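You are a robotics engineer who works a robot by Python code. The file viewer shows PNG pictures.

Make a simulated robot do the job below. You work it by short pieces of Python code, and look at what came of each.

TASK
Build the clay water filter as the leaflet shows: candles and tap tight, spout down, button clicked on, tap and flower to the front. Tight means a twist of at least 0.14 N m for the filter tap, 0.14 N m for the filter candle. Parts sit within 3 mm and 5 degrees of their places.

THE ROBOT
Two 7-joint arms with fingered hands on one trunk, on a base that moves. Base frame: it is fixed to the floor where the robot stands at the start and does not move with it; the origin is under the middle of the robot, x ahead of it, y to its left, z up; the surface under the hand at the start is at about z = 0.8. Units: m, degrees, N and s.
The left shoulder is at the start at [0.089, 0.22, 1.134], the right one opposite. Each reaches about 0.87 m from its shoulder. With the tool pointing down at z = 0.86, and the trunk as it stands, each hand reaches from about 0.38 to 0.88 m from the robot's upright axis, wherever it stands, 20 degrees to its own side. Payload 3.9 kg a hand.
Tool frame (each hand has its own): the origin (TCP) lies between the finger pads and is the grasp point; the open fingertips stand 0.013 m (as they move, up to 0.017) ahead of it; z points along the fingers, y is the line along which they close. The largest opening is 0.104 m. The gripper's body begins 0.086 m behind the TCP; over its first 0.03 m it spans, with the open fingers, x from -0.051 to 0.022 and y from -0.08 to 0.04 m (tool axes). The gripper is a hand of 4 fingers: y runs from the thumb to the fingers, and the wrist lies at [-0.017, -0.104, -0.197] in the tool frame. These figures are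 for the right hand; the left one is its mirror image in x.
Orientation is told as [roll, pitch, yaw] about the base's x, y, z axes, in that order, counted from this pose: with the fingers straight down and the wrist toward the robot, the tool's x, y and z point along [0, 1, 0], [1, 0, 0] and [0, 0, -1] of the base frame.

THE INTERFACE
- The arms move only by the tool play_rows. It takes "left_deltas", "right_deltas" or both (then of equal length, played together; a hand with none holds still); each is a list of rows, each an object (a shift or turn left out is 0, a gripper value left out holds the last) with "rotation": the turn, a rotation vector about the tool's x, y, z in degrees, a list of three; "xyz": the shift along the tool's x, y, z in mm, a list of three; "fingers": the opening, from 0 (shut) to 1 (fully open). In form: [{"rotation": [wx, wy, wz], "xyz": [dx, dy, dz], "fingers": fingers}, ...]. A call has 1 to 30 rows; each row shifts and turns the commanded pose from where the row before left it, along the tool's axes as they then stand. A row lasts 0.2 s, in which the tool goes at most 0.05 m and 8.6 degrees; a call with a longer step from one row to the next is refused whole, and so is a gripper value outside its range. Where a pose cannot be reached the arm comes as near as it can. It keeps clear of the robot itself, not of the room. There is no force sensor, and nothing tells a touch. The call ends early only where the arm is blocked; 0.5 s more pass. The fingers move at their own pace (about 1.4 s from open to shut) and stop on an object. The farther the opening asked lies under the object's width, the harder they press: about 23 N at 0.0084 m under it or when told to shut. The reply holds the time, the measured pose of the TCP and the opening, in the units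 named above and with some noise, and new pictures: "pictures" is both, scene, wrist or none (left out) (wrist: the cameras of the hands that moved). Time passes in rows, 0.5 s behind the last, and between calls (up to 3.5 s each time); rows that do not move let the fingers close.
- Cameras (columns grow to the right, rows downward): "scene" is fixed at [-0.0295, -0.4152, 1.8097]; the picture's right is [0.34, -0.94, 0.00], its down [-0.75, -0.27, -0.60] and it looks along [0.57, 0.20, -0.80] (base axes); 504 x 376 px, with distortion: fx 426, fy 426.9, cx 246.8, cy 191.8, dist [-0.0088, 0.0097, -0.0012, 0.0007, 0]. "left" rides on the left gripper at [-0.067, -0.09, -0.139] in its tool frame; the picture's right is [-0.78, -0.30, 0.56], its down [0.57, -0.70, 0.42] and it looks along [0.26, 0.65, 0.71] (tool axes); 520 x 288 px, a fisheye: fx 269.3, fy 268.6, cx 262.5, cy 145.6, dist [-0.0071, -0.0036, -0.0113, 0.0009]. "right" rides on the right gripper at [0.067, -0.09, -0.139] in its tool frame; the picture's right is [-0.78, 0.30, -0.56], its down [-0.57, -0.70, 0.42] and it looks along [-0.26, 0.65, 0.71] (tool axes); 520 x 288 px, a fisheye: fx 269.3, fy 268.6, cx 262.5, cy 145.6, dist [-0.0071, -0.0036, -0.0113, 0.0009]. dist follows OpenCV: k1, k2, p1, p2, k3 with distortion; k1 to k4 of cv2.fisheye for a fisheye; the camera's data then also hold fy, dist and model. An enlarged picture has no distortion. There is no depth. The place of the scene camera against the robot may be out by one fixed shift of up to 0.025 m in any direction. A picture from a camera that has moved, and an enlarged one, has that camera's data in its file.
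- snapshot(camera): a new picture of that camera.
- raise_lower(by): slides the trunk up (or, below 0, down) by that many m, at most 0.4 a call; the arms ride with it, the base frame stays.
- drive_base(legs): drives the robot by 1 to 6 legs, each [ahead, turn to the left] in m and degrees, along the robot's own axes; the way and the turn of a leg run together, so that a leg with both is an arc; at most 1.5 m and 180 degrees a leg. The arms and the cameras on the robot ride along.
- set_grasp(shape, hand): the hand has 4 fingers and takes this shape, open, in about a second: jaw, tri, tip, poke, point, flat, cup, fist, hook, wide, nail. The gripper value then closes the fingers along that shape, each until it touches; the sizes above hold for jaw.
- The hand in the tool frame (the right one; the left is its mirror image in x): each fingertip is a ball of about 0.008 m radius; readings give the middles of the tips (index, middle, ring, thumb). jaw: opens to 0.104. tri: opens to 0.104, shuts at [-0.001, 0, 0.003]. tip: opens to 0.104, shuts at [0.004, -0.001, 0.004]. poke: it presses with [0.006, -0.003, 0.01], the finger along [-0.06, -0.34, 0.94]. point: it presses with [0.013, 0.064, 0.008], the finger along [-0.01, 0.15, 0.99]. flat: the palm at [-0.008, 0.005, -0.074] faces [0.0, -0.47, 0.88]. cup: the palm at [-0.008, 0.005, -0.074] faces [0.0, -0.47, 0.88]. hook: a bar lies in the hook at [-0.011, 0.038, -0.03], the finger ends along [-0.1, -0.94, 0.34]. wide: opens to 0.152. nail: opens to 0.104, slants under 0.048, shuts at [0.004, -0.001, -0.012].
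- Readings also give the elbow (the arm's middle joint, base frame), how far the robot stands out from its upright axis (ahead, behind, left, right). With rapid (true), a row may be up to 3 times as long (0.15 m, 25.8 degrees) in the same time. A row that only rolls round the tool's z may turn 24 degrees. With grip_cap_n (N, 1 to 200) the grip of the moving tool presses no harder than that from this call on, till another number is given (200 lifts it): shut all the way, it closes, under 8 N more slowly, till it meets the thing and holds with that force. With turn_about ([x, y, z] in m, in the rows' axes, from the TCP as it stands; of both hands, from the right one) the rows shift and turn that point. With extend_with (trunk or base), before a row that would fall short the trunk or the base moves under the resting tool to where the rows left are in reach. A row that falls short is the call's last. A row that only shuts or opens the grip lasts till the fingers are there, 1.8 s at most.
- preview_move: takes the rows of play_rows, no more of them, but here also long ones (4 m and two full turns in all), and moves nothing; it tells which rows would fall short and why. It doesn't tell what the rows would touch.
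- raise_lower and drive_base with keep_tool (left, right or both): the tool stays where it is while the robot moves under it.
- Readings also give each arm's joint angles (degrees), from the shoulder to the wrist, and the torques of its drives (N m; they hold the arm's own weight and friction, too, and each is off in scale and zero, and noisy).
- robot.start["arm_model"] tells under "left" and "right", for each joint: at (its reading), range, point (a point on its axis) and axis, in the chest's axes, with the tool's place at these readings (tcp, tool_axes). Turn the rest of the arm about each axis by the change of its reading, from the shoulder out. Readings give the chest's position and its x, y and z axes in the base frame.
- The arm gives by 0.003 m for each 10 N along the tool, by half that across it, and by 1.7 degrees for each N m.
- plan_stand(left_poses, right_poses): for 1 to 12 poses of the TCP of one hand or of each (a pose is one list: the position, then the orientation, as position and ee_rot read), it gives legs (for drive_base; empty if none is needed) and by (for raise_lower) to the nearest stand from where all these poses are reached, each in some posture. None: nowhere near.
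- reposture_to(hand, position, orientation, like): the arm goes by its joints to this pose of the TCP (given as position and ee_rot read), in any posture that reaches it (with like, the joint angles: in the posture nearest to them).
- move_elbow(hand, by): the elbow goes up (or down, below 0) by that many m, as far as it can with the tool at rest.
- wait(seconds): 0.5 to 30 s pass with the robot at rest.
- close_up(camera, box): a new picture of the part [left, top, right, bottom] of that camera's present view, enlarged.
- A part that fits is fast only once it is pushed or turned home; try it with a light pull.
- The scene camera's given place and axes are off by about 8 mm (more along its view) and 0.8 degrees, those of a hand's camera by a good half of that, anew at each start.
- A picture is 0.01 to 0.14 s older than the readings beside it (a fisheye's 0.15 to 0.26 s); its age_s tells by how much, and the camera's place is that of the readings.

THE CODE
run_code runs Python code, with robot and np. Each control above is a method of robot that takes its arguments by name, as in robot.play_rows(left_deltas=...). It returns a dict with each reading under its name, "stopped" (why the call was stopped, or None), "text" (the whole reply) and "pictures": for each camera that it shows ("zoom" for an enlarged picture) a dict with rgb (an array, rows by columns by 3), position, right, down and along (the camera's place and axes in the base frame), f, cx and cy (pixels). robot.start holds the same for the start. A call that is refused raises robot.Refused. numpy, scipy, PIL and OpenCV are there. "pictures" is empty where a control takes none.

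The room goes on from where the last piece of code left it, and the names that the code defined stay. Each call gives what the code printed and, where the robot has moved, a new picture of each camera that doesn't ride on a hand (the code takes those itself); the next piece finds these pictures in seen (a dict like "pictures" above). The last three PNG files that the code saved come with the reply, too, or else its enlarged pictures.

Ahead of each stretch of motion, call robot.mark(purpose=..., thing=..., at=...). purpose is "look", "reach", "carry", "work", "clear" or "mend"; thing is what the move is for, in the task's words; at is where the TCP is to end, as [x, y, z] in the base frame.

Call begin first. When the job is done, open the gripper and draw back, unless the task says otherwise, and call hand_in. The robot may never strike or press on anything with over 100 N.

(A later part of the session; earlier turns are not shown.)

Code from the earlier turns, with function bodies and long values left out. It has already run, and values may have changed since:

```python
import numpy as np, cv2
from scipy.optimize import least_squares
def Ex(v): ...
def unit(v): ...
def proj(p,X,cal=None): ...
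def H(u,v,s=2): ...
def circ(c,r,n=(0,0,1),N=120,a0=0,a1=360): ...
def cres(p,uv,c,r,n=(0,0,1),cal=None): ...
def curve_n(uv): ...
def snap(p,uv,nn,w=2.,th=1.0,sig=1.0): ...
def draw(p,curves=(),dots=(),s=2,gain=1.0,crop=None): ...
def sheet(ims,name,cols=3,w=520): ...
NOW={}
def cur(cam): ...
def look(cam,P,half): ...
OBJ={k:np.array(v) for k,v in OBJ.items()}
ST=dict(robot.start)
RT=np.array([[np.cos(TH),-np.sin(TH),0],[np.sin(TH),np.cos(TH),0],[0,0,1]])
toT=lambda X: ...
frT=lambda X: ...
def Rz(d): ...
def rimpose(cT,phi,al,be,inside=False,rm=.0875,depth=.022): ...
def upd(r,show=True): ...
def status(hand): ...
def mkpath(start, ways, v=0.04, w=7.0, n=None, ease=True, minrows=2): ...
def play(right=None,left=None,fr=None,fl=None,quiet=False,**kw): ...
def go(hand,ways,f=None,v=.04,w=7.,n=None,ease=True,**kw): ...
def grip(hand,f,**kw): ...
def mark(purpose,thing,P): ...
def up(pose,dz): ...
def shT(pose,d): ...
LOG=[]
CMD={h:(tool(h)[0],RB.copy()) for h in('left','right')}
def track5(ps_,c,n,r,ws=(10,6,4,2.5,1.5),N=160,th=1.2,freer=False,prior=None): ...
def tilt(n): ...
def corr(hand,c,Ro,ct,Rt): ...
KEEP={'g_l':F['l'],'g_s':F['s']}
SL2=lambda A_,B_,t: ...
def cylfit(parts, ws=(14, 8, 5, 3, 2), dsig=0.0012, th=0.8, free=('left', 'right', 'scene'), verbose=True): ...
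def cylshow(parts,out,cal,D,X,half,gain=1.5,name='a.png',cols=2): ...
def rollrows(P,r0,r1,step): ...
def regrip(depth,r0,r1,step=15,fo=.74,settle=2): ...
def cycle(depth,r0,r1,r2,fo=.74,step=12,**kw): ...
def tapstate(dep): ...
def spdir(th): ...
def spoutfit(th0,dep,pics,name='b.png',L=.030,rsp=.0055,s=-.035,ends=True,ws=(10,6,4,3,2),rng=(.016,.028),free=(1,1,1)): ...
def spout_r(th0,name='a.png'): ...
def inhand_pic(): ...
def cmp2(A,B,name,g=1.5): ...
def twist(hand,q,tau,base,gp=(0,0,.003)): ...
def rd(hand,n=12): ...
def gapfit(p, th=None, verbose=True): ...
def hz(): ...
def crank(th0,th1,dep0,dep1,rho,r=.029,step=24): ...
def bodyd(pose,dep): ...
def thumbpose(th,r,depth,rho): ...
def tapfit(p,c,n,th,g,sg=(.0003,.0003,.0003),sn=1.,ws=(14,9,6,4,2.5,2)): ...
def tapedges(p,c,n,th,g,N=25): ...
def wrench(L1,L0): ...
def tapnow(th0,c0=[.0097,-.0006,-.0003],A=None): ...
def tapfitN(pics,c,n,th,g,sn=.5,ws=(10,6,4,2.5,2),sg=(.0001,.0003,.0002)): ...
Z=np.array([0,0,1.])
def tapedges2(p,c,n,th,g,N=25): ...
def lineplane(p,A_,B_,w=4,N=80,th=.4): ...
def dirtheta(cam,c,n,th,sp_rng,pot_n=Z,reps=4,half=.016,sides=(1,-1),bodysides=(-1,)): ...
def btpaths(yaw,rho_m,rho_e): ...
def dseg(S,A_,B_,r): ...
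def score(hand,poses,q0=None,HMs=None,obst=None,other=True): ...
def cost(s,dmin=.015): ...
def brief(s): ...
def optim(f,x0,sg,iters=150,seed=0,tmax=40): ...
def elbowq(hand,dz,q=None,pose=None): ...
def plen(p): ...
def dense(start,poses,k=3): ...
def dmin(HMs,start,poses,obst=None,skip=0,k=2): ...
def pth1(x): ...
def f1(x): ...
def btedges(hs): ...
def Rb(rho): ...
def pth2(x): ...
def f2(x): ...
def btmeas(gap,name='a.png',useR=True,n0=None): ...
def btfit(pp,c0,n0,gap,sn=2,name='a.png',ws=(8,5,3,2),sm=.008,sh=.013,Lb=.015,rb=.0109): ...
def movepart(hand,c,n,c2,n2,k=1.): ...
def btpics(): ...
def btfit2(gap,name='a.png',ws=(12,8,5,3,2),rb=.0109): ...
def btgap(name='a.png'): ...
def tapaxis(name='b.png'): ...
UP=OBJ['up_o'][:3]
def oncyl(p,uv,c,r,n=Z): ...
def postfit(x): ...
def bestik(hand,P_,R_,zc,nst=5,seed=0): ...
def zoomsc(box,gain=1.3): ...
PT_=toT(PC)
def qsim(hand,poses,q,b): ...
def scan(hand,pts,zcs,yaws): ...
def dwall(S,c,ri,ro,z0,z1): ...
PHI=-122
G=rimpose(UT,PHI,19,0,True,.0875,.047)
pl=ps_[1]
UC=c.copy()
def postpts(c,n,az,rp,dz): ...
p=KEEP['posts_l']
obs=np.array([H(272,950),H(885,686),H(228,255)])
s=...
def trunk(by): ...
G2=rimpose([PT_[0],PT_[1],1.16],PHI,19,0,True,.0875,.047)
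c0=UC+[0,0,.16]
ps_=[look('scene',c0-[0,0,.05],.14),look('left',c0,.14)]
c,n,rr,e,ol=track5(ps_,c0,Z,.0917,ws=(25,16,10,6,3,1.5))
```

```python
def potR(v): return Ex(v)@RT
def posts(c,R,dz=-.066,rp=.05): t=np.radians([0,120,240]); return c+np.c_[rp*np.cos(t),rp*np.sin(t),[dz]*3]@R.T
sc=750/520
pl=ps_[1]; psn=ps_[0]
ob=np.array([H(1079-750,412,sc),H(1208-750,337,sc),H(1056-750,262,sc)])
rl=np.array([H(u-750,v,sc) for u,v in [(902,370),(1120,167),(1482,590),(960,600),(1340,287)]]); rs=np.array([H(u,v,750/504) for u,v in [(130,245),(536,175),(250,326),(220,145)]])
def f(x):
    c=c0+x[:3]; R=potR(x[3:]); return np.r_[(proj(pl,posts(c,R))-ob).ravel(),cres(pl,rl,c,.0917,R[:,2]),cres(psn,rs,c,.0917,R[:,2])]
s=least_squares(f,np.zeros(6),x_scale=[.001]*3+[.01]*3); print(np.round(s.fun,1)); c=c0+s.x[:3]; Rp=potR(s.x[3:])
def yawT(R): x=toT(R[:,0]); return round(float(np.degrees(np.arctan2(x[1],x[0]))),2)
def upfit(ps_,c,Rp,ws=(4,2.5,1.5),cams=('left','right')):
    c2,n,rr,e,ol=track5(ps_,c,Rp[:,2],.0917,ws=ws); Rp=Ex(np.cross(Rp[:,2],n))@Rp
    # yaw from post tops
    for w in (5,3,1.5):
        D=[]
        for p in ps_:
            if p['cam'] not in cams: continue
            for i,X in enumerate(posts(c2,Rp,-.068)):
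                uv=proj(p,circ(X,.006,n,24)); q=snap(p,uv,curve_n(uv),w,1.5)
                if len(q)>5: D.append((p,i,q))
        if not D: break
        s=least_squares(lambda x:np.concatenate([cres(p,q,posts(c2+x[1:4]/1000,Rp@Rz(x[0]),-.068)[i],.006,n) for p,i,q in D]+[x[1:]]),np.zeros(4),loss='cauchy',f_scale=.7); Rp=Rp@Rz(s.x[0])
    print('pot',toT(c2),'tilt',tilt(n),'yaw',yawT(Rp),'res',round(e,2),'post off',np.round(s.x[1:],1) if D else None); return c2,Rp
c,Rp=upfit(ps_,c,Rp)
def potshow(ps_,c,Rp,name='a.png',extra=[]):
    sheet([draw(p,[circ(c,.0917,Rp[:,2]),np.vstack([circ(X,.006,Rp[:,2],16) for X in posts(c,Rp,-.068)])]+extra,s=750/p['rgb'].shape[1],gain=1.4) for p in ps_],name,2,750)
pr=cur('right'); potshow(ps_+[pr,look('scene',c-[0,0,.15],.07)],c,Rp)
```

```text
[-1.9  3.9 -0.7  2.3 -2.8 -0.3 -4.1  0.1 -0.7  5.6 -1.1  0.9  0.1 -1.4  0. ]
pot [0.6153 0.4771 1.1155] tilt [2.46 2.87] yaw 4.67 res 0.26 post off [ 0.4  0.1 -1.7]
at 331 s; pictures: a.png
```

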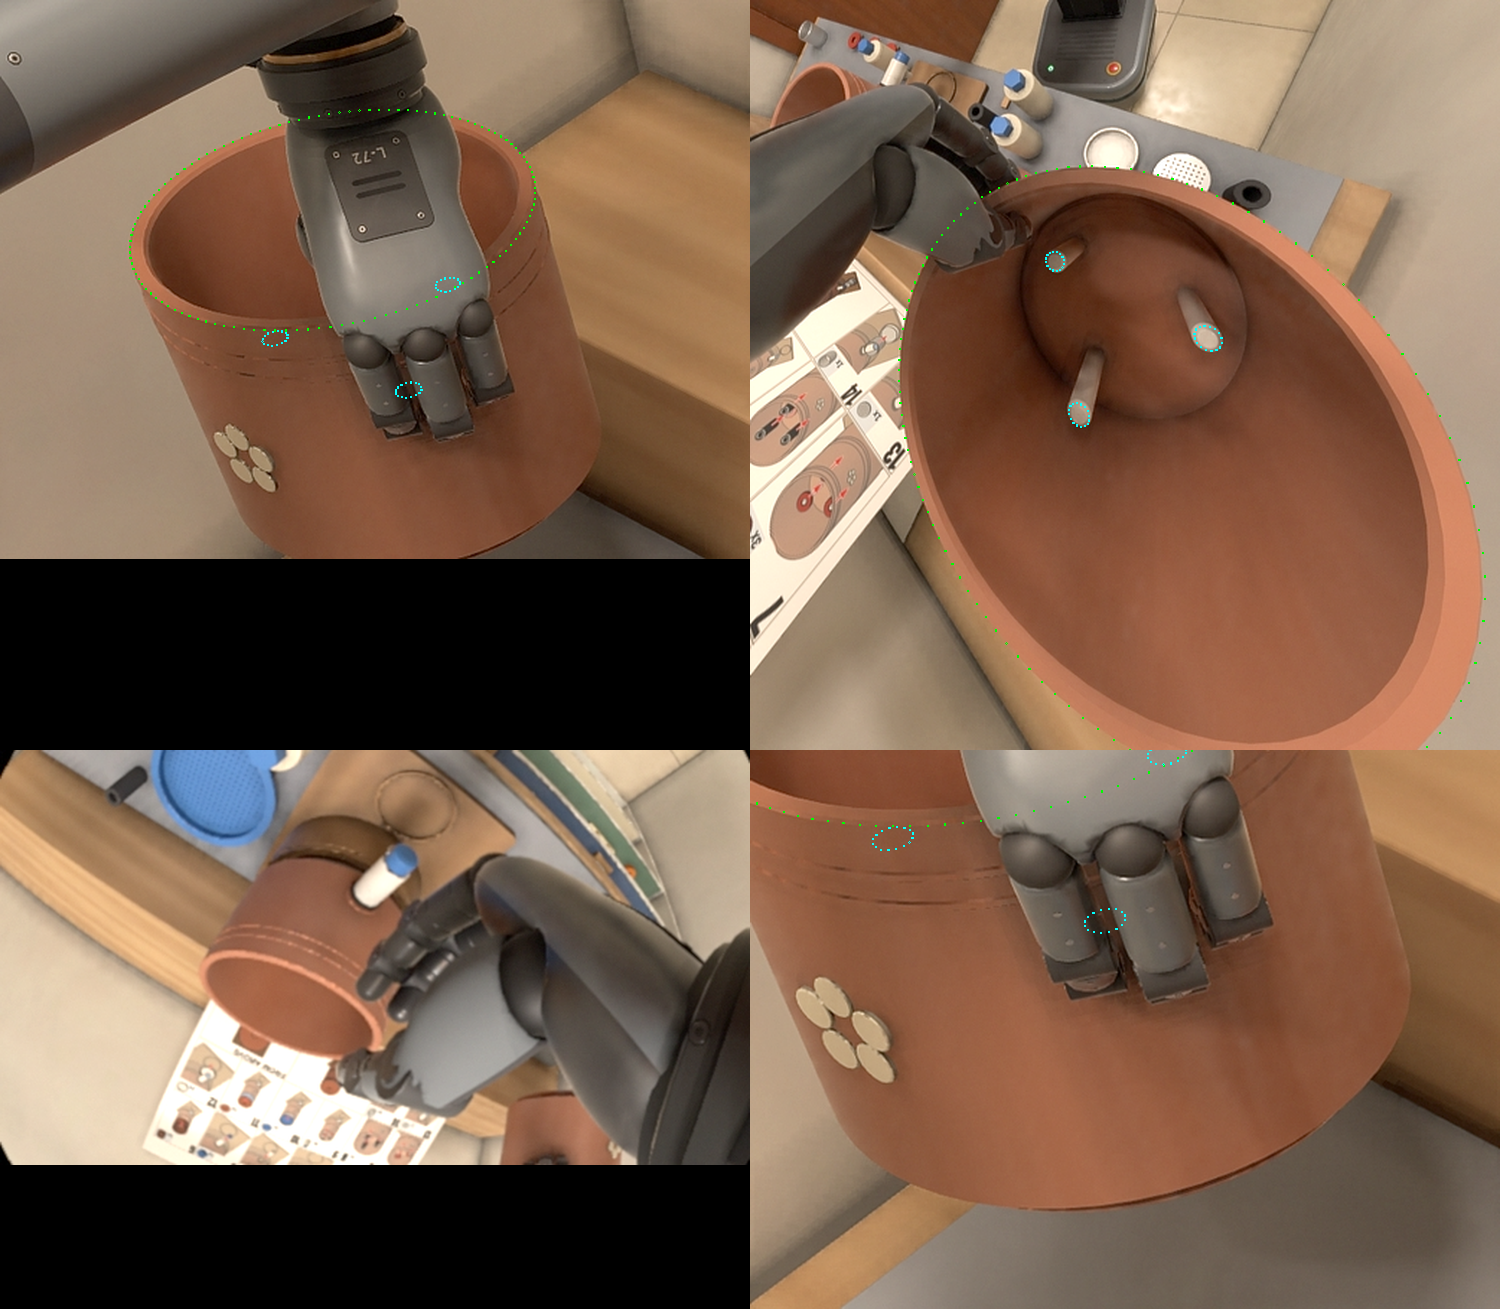

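```python
KEEP['upb_r']=look('right',c-[0,0,.14],.1); 
LP=frT([.6213,.0332,1.0205])
p1=look('scene',LP,.11); p2=look('right',LP,.12)
cl_,nl,rr,e,ol=track5([p1,p2],LP,Z,.0917,ws=(4,2.5,1.5)); print('lower',toT(cl_),tilt(nl),e)
cs_,_,rr,e,ol=track5([p1],LP,Z,.0917,ws=(4,2.5,1.5),prior=np.array([9,9,.1,.1,.1,9])); print('lower scene only',toT(cs_),e)
KEEP['lp_s']=p1;KEEP['lp_r']=p2
tgt=LP+[0,0,.150+.014]
Hv=corr('left',c,Rp,tgt,RT)
mid=(Hv[0]+frT([-.003,.23,.008]),SL2(CMD['left'][1],Hv[1],.7))
pth=mkpath(CMD['left'],[mid,up(shT(Hv,[0,.08,0]),.008),Hv],v=.03,w=3)
print(len(pth),brief(score('left',pth)))
IHp=(CMD['left'][1].T@(c-CMD['left'][0]),CMD['left'][1].T@Rp)
for P_,R_ in pth:
    cb=P_+R_@IHp[0]-.15*(R_@IHp[1])[:,2]; print(np.round(toT(cb),3),end=' ')
draw(KEEP['upb_r'],s=1.5,gain=1.5).save('b.png')
```

```text
lower [0.6243 0.035  1.0174] [-0.34  0.03] 0.31355023131564824
lower scene only [0.6222 0.0334 1.0205] 0.08484516403365036
18 {'e': 0.0, 'm': 13.535, 'q6': 88.21, 'dq': 5.765, 'tot': 200.823, 'env': 0.18, 'torso': 0.097, 'oth': 0.141, 'd': 1, 'q': [83.0, -6.0, -61.0, 47.0, 84.0, -88.0, -76.0], 'n': 18}
[0.609 0.461 0.971] [0.609 0.442 0.982] [0.61  0.416 0.995] [0.61  0.39  1.008] [0.611 0.364 1.019] [0.612 0.338 1.028] [0.613 0.311 1.035] [0.614 0.285 1.039] [0.615 0.258 1.041] [0.616 0.23  1.041] [0.617 0.203 1.042] [0.619 0.175 1.042] [0.62  0.147 1.042] [0.621 0.119 1.042] [0.621 0.091 1.042] [0.621 0.064 1.039] [0.621 0.043 1.036] [0.621 0.033 1.034]
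at 331 s; pictures: b.png
```

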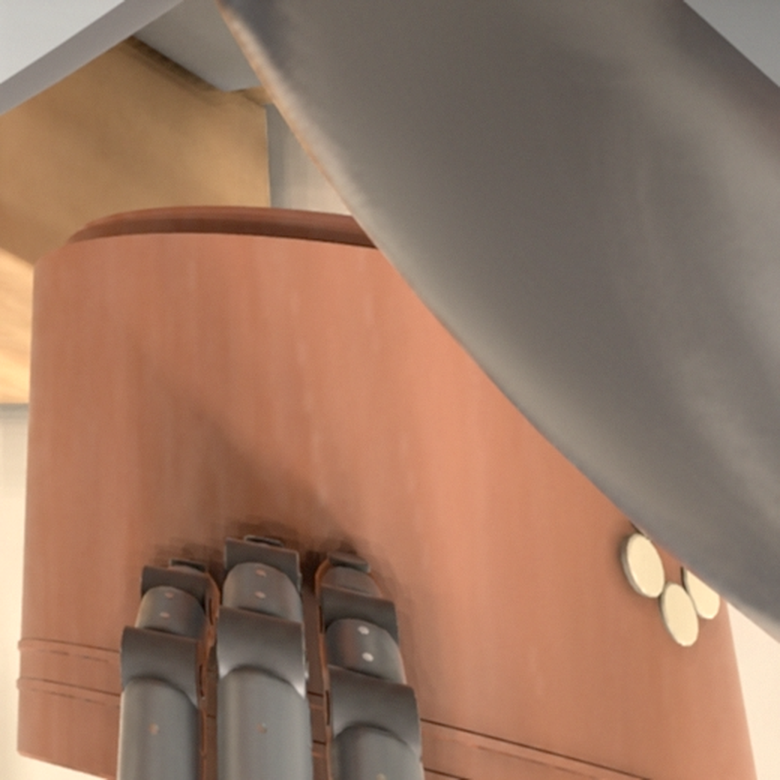

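```python
LP=frT([.6222,.0335,1.0205]); tgt=LP+[0,0,.150+.010]
Hv=corr('left',c,Rp,tgt,RT)
mid=(Hv[0]+frT([-.003,.23,.012]),SL2(CMD['left'][1],Hv[1],.7))
pth=mkpath(CMD['left'],[mid,up(shT(Hv,[0,.08,0]),.012),Hv],v=.03,w=3)
r=play(left=pth,settle=3)
NOW.pop('scene',None)
ps_=[look('scene',tgt-[0,0,.02],.12),look('left',tgt,.14)]
c,Rp=upfit(ps_,tgt,RT,ws=(8,5,3,1.5))
pr=look('right',LP+[0,0,.02],.12); ps2=look('scene',LP,.1)
potshow(ps_+[pr,ps2],c,Rp,extra=[circ(LP,.0917),circ(c-Rp[:,2]*.138,.09,Rp[:,2])])
```

```text
left t 335.8 T [ 0.5764 -0.0413  1.1391] err(mm,T) [-0.1 -0.9  0.9] rot(T) [-0.08  0.26  0.06] open 0.0054 
   q [84.5, -4.5, -63.7, 47.6, 87.4, -87.1, -75.5] tau [27.17, 6.99, 7.68, 3.89, -2.28, -0.74, 0.11] elbow [0.31 0.18 1.38] chest 1.4099
pot [0.6197 0.0317 1.1808] tilt [0.37 0.64] yaw 0.49 res 0.19 post off [ 0.3  0.1 -1.4]
at 336 s; pictures: scene, a.png
```

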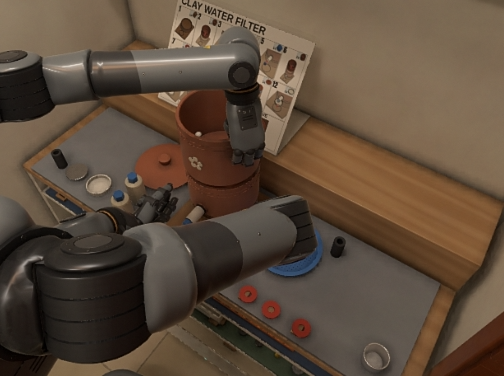

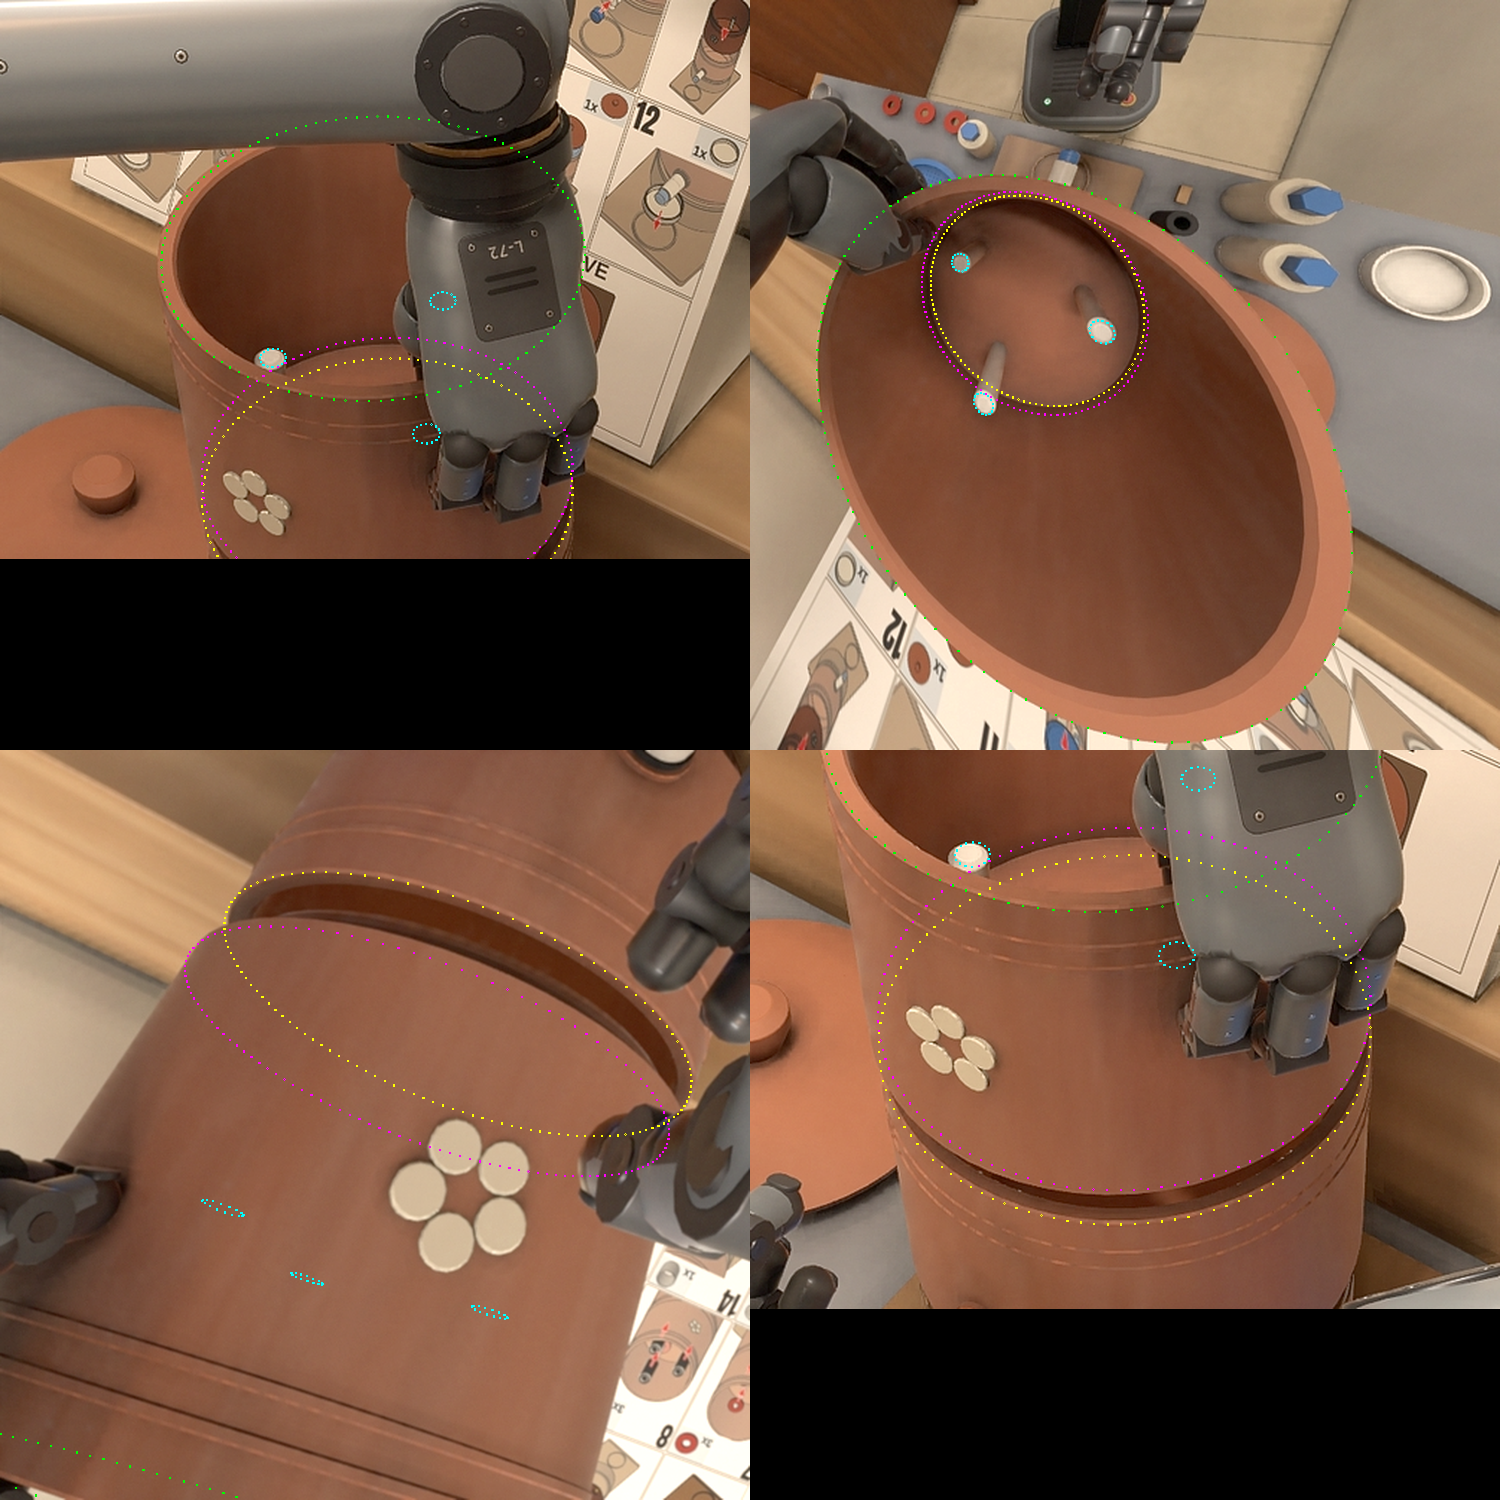

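```python
psA=look('scene',LP+[0,0,.04],.16); prA=look('right',LP+[0,0,.02],.16)
for hs in (.139,.141):
    parts={'up':dict(c=c,n=Rp[:,2],sp=3,sn=.7,E=[(ps_[0],[('a',.0917,0,-140,10)]),(ps_[1],[('a',.0917,0,-90,90),('a',.0917,0,90,270)]),(ps2,[('s',.09,-.135,-.05,-1),('a',.09,-hs,-60,60)]),(prA,[('s',.09,-.135,-.1,1),('s',.09,-.135,-.1,-1),('a',.09,-hs,-50,60)])]),
     'lo':dict(c=LP,n=Z,sp=np.array([2,2,.5]),sn=.05,E=[(KEEP['lp_s'],[('a',.0917,0,-90,90),('a',.0917,0,90,270)]),(prA,[('a',.0917,0,-50,85),('s',.09,-.09,-.03,1)]),(ps2,[('a',.0917,0,-60,60)])])}
    out,cal,D=cylfit(parts,ws=(6,4,3,2))
    cb=out['up'][0]-.15*out['up'][1]; print(hs,'foot - lower',np.round(toT(cb-out['lo'][0])*1000,1),tilt(out['up'][1]))
cylshow(parts,out,cal,D,LP+[0,0,.04],.16,cols=3)
```

```text
cam [ 3.5  0.6  3.1  3.2 -0.  -4.9  0.1  1.6  0.2] med res 0.48
up [0.62   0.0343 1.1762] [0.0193 0.0222 0.9996]
lo [0.6214 0.0325 1.0208] [0.0161 0.0042 0.9999]
0.139 foot - lower [-4.3 -1.6  5.5] [1.11 1.27]
cam [ 1.5 -0.1 -0.1  0.1  0.8  0.1  0.4  0.2  0.3] med res 0.33
up [0.6193 0.0333 1.1804] [0.0112 0.0138 0.9998]
lo [0.6217 0.0324 1.0225] [0.02   0.0051 0.9998]
0.141 foot - lower [-4.1 -1.2  7.9] [0.64 0.79]
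at 336 s; pictures: none, as the robot has not moved
```

View /workdir/runs/start0/a.png

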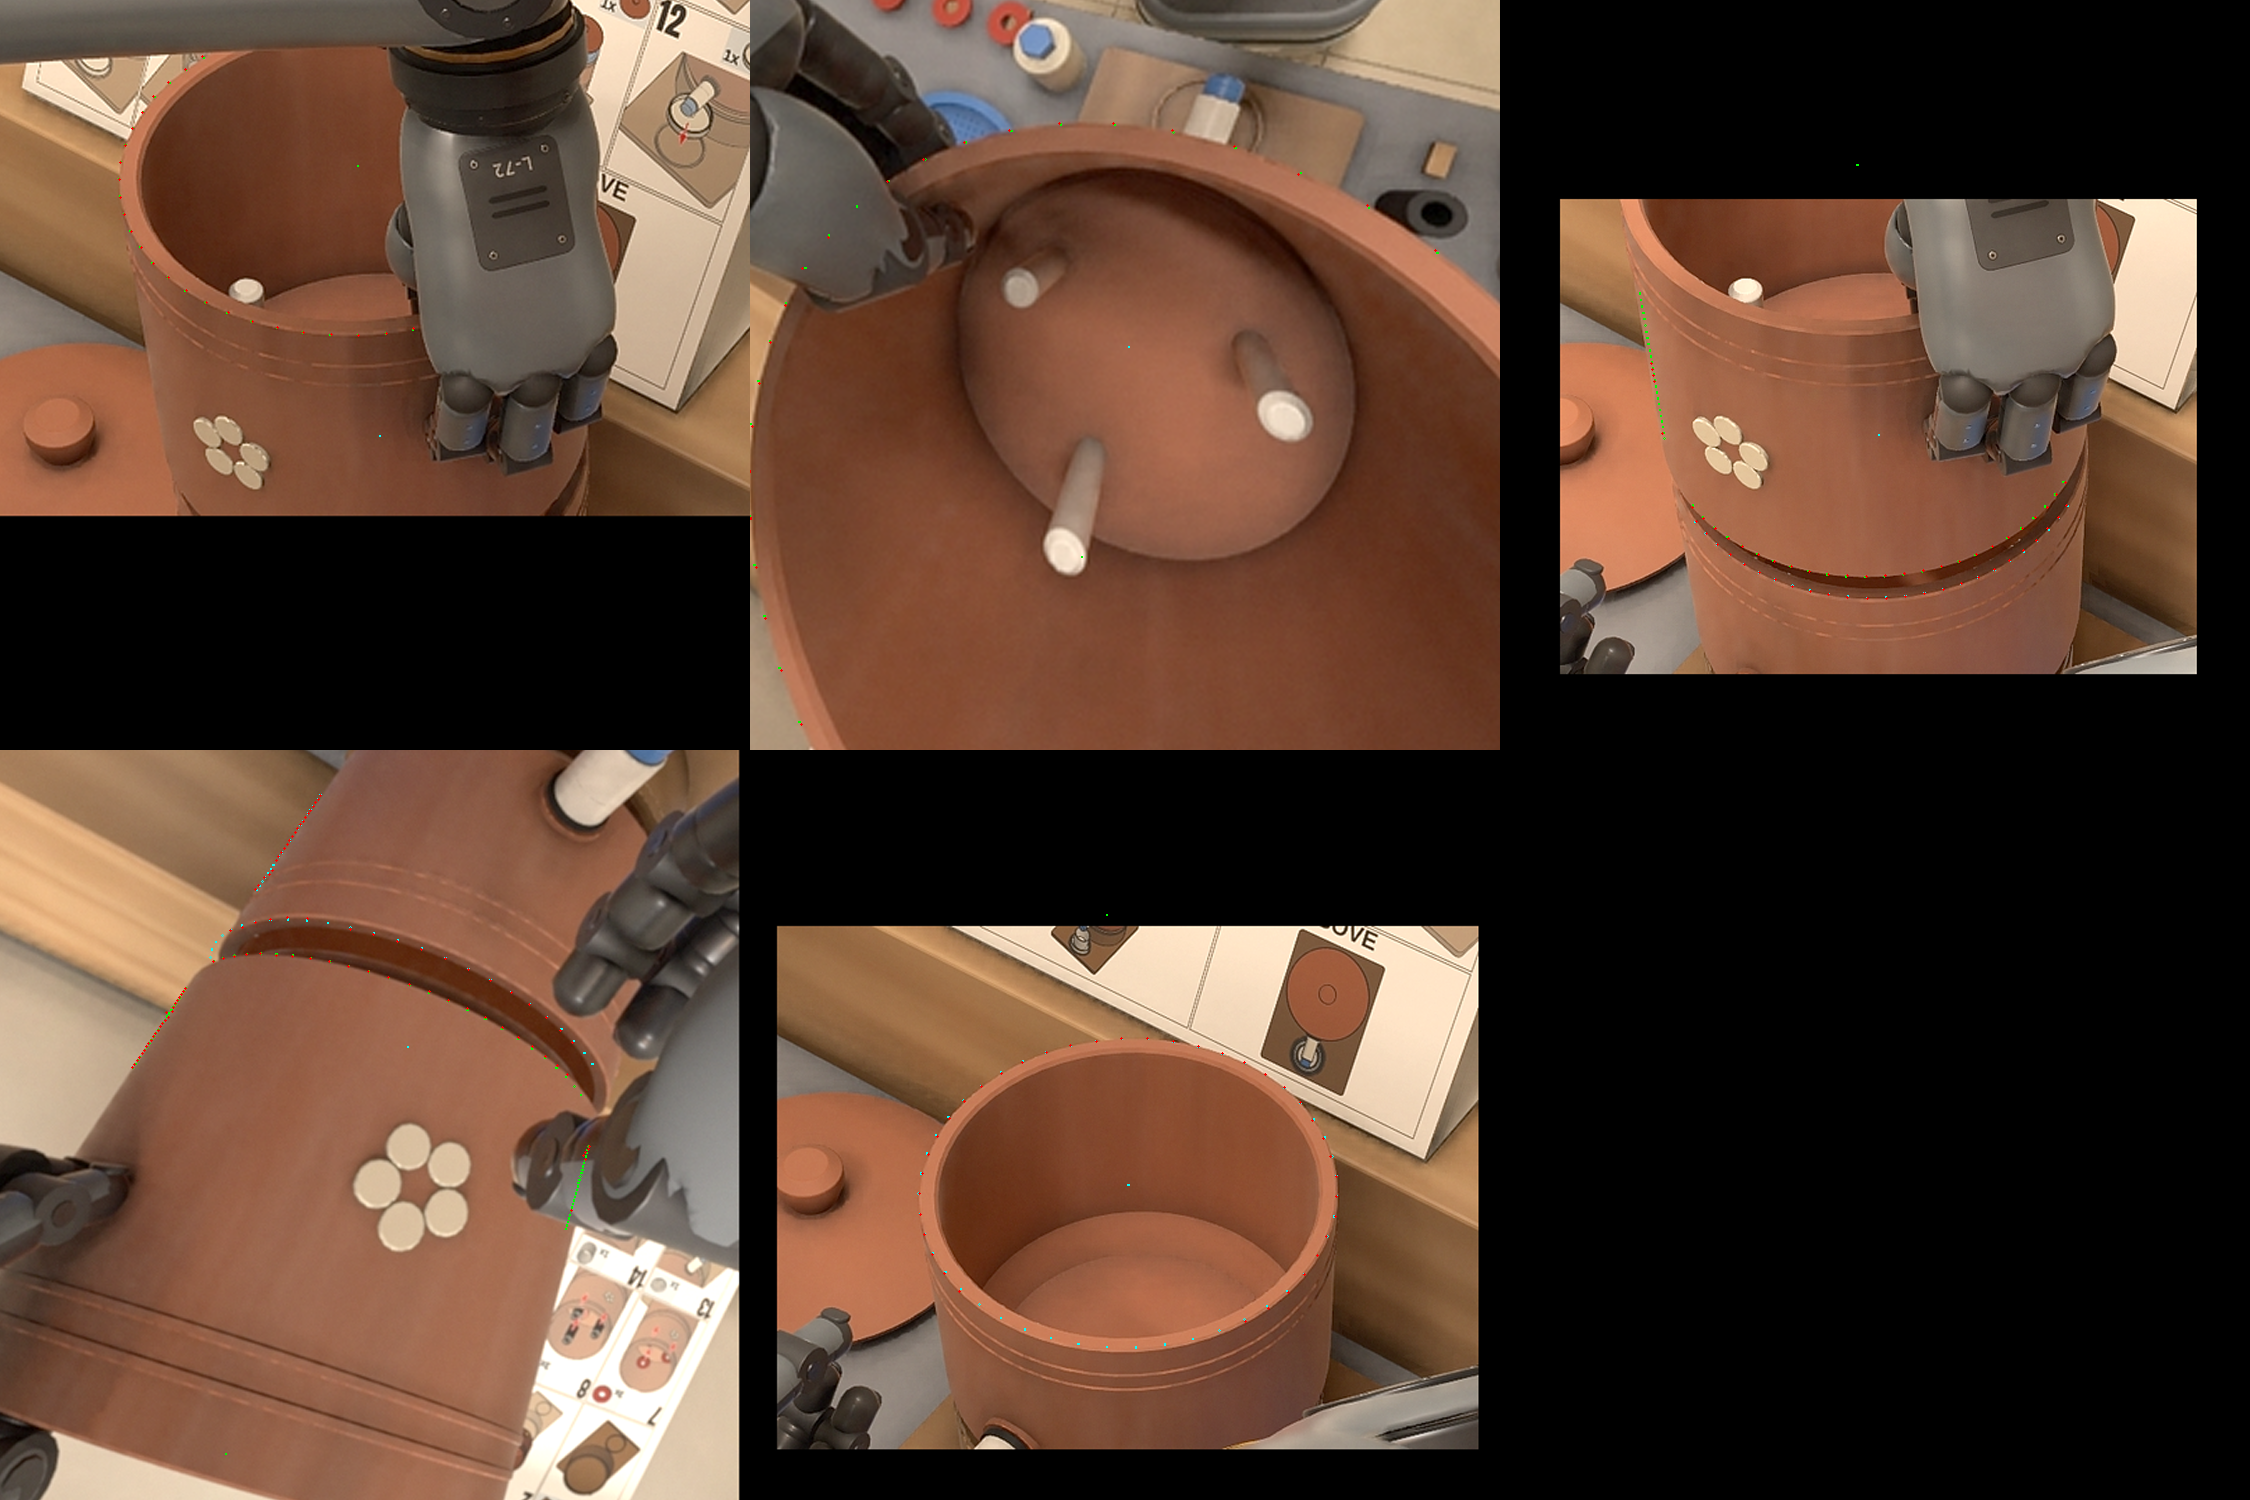

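```python
for RW,hs in ((.0917,.139),(.0917,.141),(.092,.140),(.091,.14)):
    parts={'up':dict(c=c,n=Rp[:,2],sp=3,sn=.7,E=[(ps_[0],[('a',RW,0,-140,10)]),(ps_[1],[('a',RW,0,-90,90),('a',RW,0,90,270)]),(ps2,[('s',RW,-.135,-.05,-1),('a',RW,-hs,-60,60)]),(prA,[('s',RW,-.135,-.1,1),('s',RW,-.095,-.035,-1),('a',RW,-hs,-50,60)])]),
     'lo':dict(c=LP,n=Z,sp=np.array([2,2,.5]),sn=.001,E=[(KEEP['lp_s'],[('a',RW,0,-90,90),('a',RW,0,90,270)]),(prA,[('a',RW,0,-50,85),('s',RW,-.09,-.03,1)]),(ps2,[('a',RW,0,-60,60)])])}
    out,cal,D=cylfit(parts,ws=(6,4,3,2))
    cb=out['up'][0]-.15*out['up'][1]; print(RW,hs,'foot - lower',np.round(toT(cb-out['lo'][0])*1000,1),tilt(out['up'][1]))
```

```text
cam [ 2.2  0.2  0.1 -0.7  1.  -0.1 -0.   0.7  0.2] med res 0.24
up [0.6193 0.0339 1.1797] [0.0099 0.0116 0.9999]
lo [0.6221 0.0332 1.0221] [0. 0. 1.]
0.0917 0.139 foot - lower [-4.3 -1.   7.7] [0.57 0.66]
cam [ 2.1 -0.  -0.7 -0.1  0.2  0.4  0.2  1.4 -4.7] med res 0.27
up [0.6188 0.0341 1.1805] [0.0068 0.01   0.9999]
lo [0.6222 0.0334 1.0205] [0. 0. 1.]
0.0917 0.141 foot - lower [-4.3 -0.7 10.1] [0.39 0.57]
cam [ 2.3  0.3  0.  -0.1  0.   0.1  0.   1.6 -0.4] med res 0.24
up [0.6195 0.034  1.1792] [0.0077 0.0101 0.9999]
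lo [0.6224 0.0335 1.0205] [0. 0. 1.]
0.092 0.14 foot - lower [-4.  -0.9  8.7] [0.44 0.58]
cam [ 2.5 -0.1  0.4 -0.6  0.6  1.8 -0.1  1.1  0.4] med res 0.26
up [0.6181 0.0339 1.1801] [0.0073 0.0101 0.9999]
lo [0.6218 0.0331 1.0208] [0. 0. 1.]
0.091 0.14 foot - lower [-4.8 -0.8  9.3] [0.42 0.58]
at 336 s; pictures: none, as the robot has not moved
```

```python
def pairmeas(c,n,RW=.092,hs=.140):
    NOW.pop('scene',None)
    a=look('scene',c-[0,0,.02],.12); l=look('left',c,.14); b=look('scene',LP,.1); pr=look('right',LP+[0,0,.02],.16)
    parts={'up':dict(c=c,n=n,sp=3,sn=.7,E=[(a,[('a',RW,0,-140,10)]),(l,[('a',RW,0,-90,90),('a',RW,0,90,270)]),(b,[('s',RW,-.135,-.05,-1),('a',RW,-hs,-60,60)]),(pr,[('s',RW,-.135,-.1,1),('s',RW,-.095,-.035,-1),('a',RW,-hs,-50,60)])]),
     'lo':dict(c=LP,n=Z,sp=np.array([2,2,.5]),sn=.001,E=[(KEEP['lp_s'],[('a',RW,0,-90,90),('a',RW,0,90,270)]),(pr,[('a',RW,0,-50,85),('s',RW,-.09,-.03,1)]),(b,[('a',RW,0,-60,60)])])}
    out,cal,D=cylfit(parts,ws=(5,4,3,2))
    cb=out['up'][0]-.15*out['up'][1]; print('foot - lower',np.round(toT(cb-out['lo'][0])*1000,1),tilt(out['up'][1]))
    sheet([draw(b,s=1.5,gain=1.5),draw(pr,s=1.5,gain=1.5)],'a.png',2,750)
    return out,[a,l]
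LP=frT([.6224,.0335,1.0205])
cu=frT([.6195,.034,1.1792]); nu=unit(frT([.0077,.0101,1])); Ru=Ex(np.cross(Rp[:,2],nu))@Rp
tgt=LP+[0,0,.152]
Hv=corr('left',cu,Ru,tgt,RT)
r=go('left',Hv,n=3)
out,ps_=pairmeas(tgt,Z); c,Rp=upfit(ps_,tgt,RT)
```

```text
left t 337.1 T [ 0.5795 -0.0398  1.1317] err(mm,T) [0.4 0.4 1.3] rot(T) [ 0.02  0.14 -0.35] open 0.0054 
   q [86.4, -4.9, -68.6, 45.4, 91.6, -84.3, -77.4] tau [27.99, 6.63, 8.14, 2.35, -2.25, -0.62, 0.05] elbow [0.31 0.17 1.39] chest 1.4129
cam [ 1.7 -0.   0.3  0.1  0.1  1.2  0.2  1.3 -0.3] med res 0.18
up [0.6232 0.0337 1.1728] [-0.0011  0.0008  1.    ]
lo [0.623  0.034  1.0206] [0. 0. 1.]
foot - lower [ 0.4 -0.3  2.2] [-0.06  0.04]
pot [0.6235 0.0323 1.1742] tilt [-0.22  0.16] yaw -0.31 res 0.23 post off [ 0.4  0.2 -1.4]
at 337 s; pictures: scene, a.png
```

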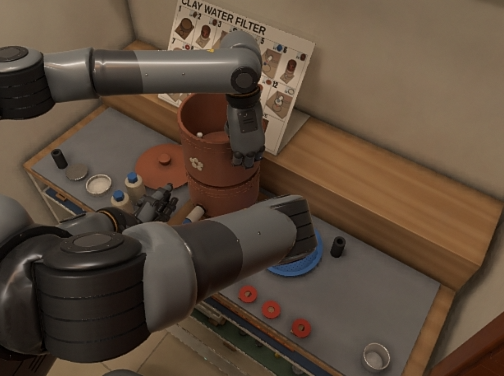

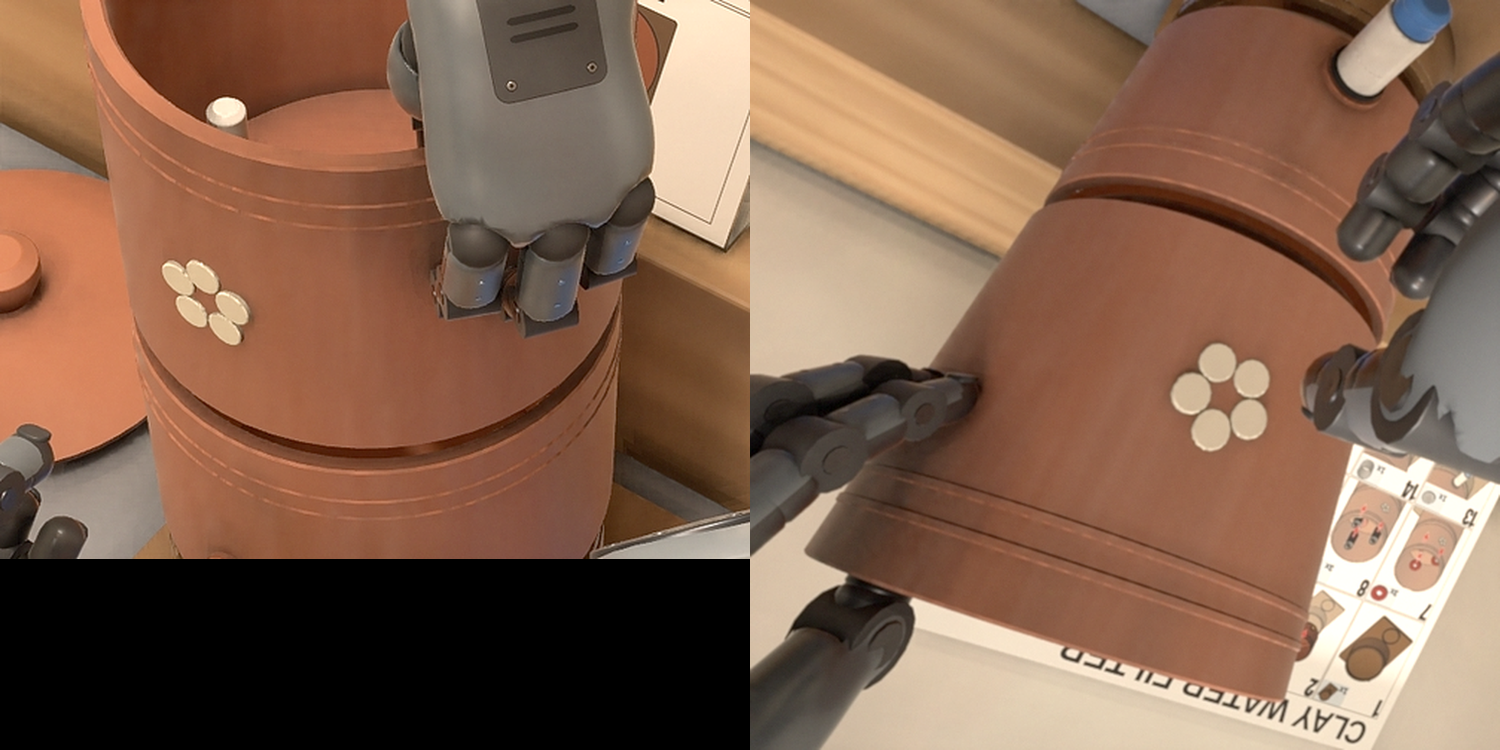

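```python
pr=look('right',LP+[0,0,.02],.16); print('flower',oncyl(pr,H(1222-750,397,750/pr['rgb'].shape[1]),c,.093))
L0=LOG[-1]
Hv=shT(CMD['left'],[-.0003,.0002,-.0135])
mark('carry','upper pot',Hv[0])
r=go('left',Hv,n=5,settle=3); print(wrench(LOG[-1],L0))
tgt=LP+[0,0,.140]
out,ps_=pairmeas(tgt,Z); c,Rp=upfit(ps_,tgt,RT)
```

```text
flower [179.6283  -0.0794]
left t 338.7 T [ 0.5786 -0.0395  1.118 ] err(mm,T) [-0.2  0.4  1. ] rot(T) [ 0.09  0.1  -0.37] open 0.0054 
   q [89.4, -4.9, -77.0, 43.7, 100.4, -79.8, -78.8] tau [27.16, 8.33, 7.76, 0.29, -2.38, -0.68, 0.12] elbow [0.31 0.17 1.39] chest 1.4131
(array([15. , -3.9, -3.3]), array([ 0.99,  3.36, -0.09]))
cam [ 1.1  0.1 -0.5 -0.7  1.8 -0.4  0.1  0.1 -3.3] med res 0.2
up [0.6228 0.0335 1.1604] [0.0028 0.0014 1.    ]
lo [0.6224 0.0337 1.0203] [0. 0. 1.]
foot - lower [ -0.1  -0.4 -10. ] [0.16 0.08]
pot [0.6226 0.0324 1.1606] tilt [-0.09  0.2 ] yaw -0.38 res 0.29 post off [ 0.1 -0.1 -1. ]
at 339 s; pictures: scene, a.png
```

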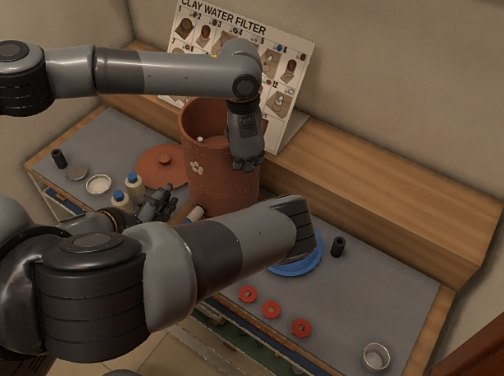

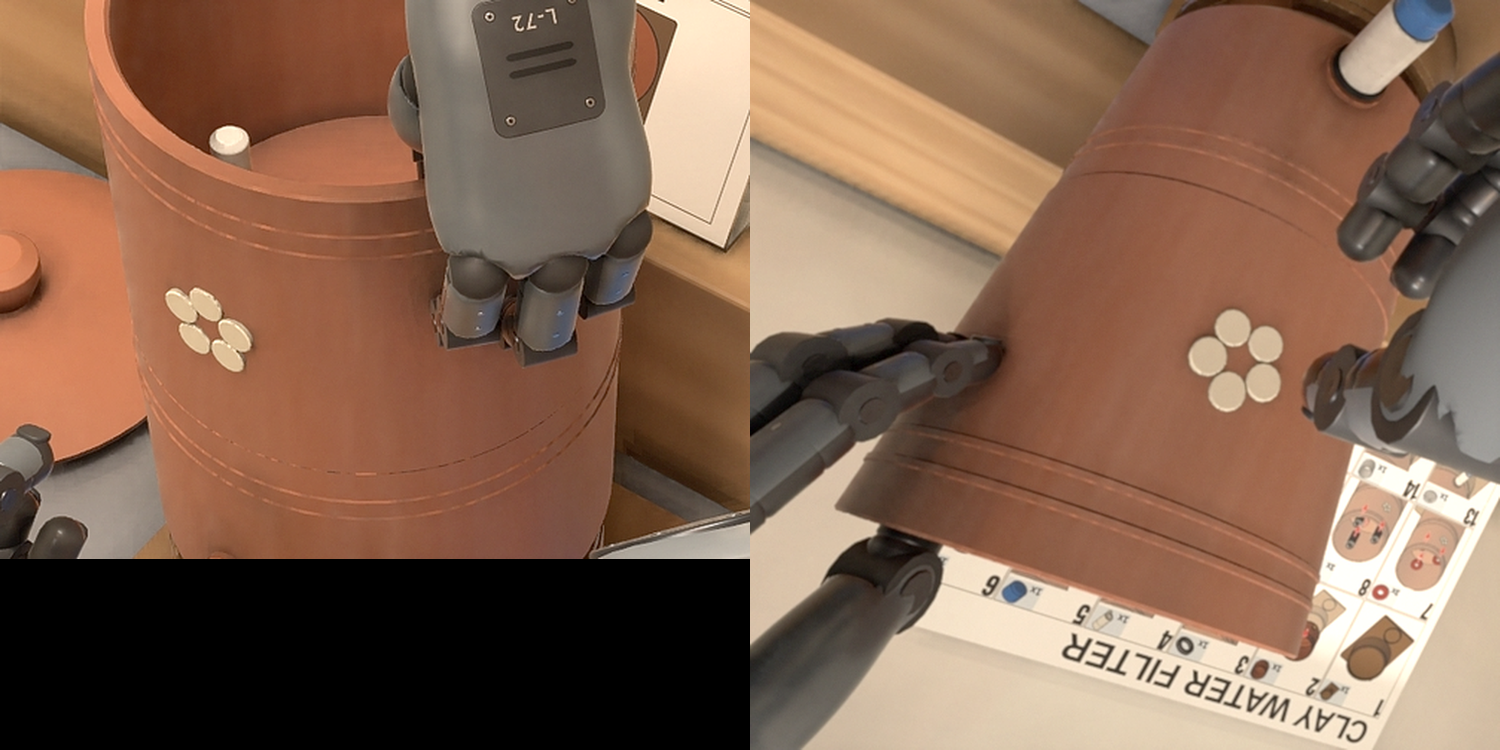

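```python
ims=[draw(KEEP[k],s=1,gain=1.4) for k in ['w1_r','w2_r','w3_r','cC_r']]
for P_ in ([.4445,-.164,.826],[.443,-.231,.826],[.445,-.313,.826]): ims.append(draw(look('scene',frT(P_),.03),s=1,gain=1.4))
ims.append(draw(look('scene',frT([.44,.19,.82]),.03),s=1,gain=1.4))
sheet(ims,'a.png',4,480)
for k in ['w1','w2','w3','w1_i','w2_i','gasket','sleeveB','sleeveB_i','strainer','lid']: print(k,toT(OBJ[k][:3]),OBJ[k][3])
```

```text
w1 [ 0.4442 -0.1641  0.8263] 0.021878190536688335
w2 [ 0.4426 -0.2313  0.8263] 0.02189636267642467
w3 [ 0.4446 -0.313   0.8262] 0.021890457979097347
w1_i [ 0.4421 -0.1628  0.8212] 0.008
w2_i [ 0.4402 -0.2304  0.8216] 0.008
gasket [0.4585 0.1831 0.8263] 0.014882880598849648
sleeveB [0.5013 0.1738 0.8736] 0.014965377544693091
sleeveB_i [0.5019 0.1784 0.8688] 0.008
strainer [ 0.6164 -0.1735  0.8297] 0.09086474857972615
lid [0.6443 0.2691 0.8264] 0.0918021641956037
at 339 s; pictures: a.png
```

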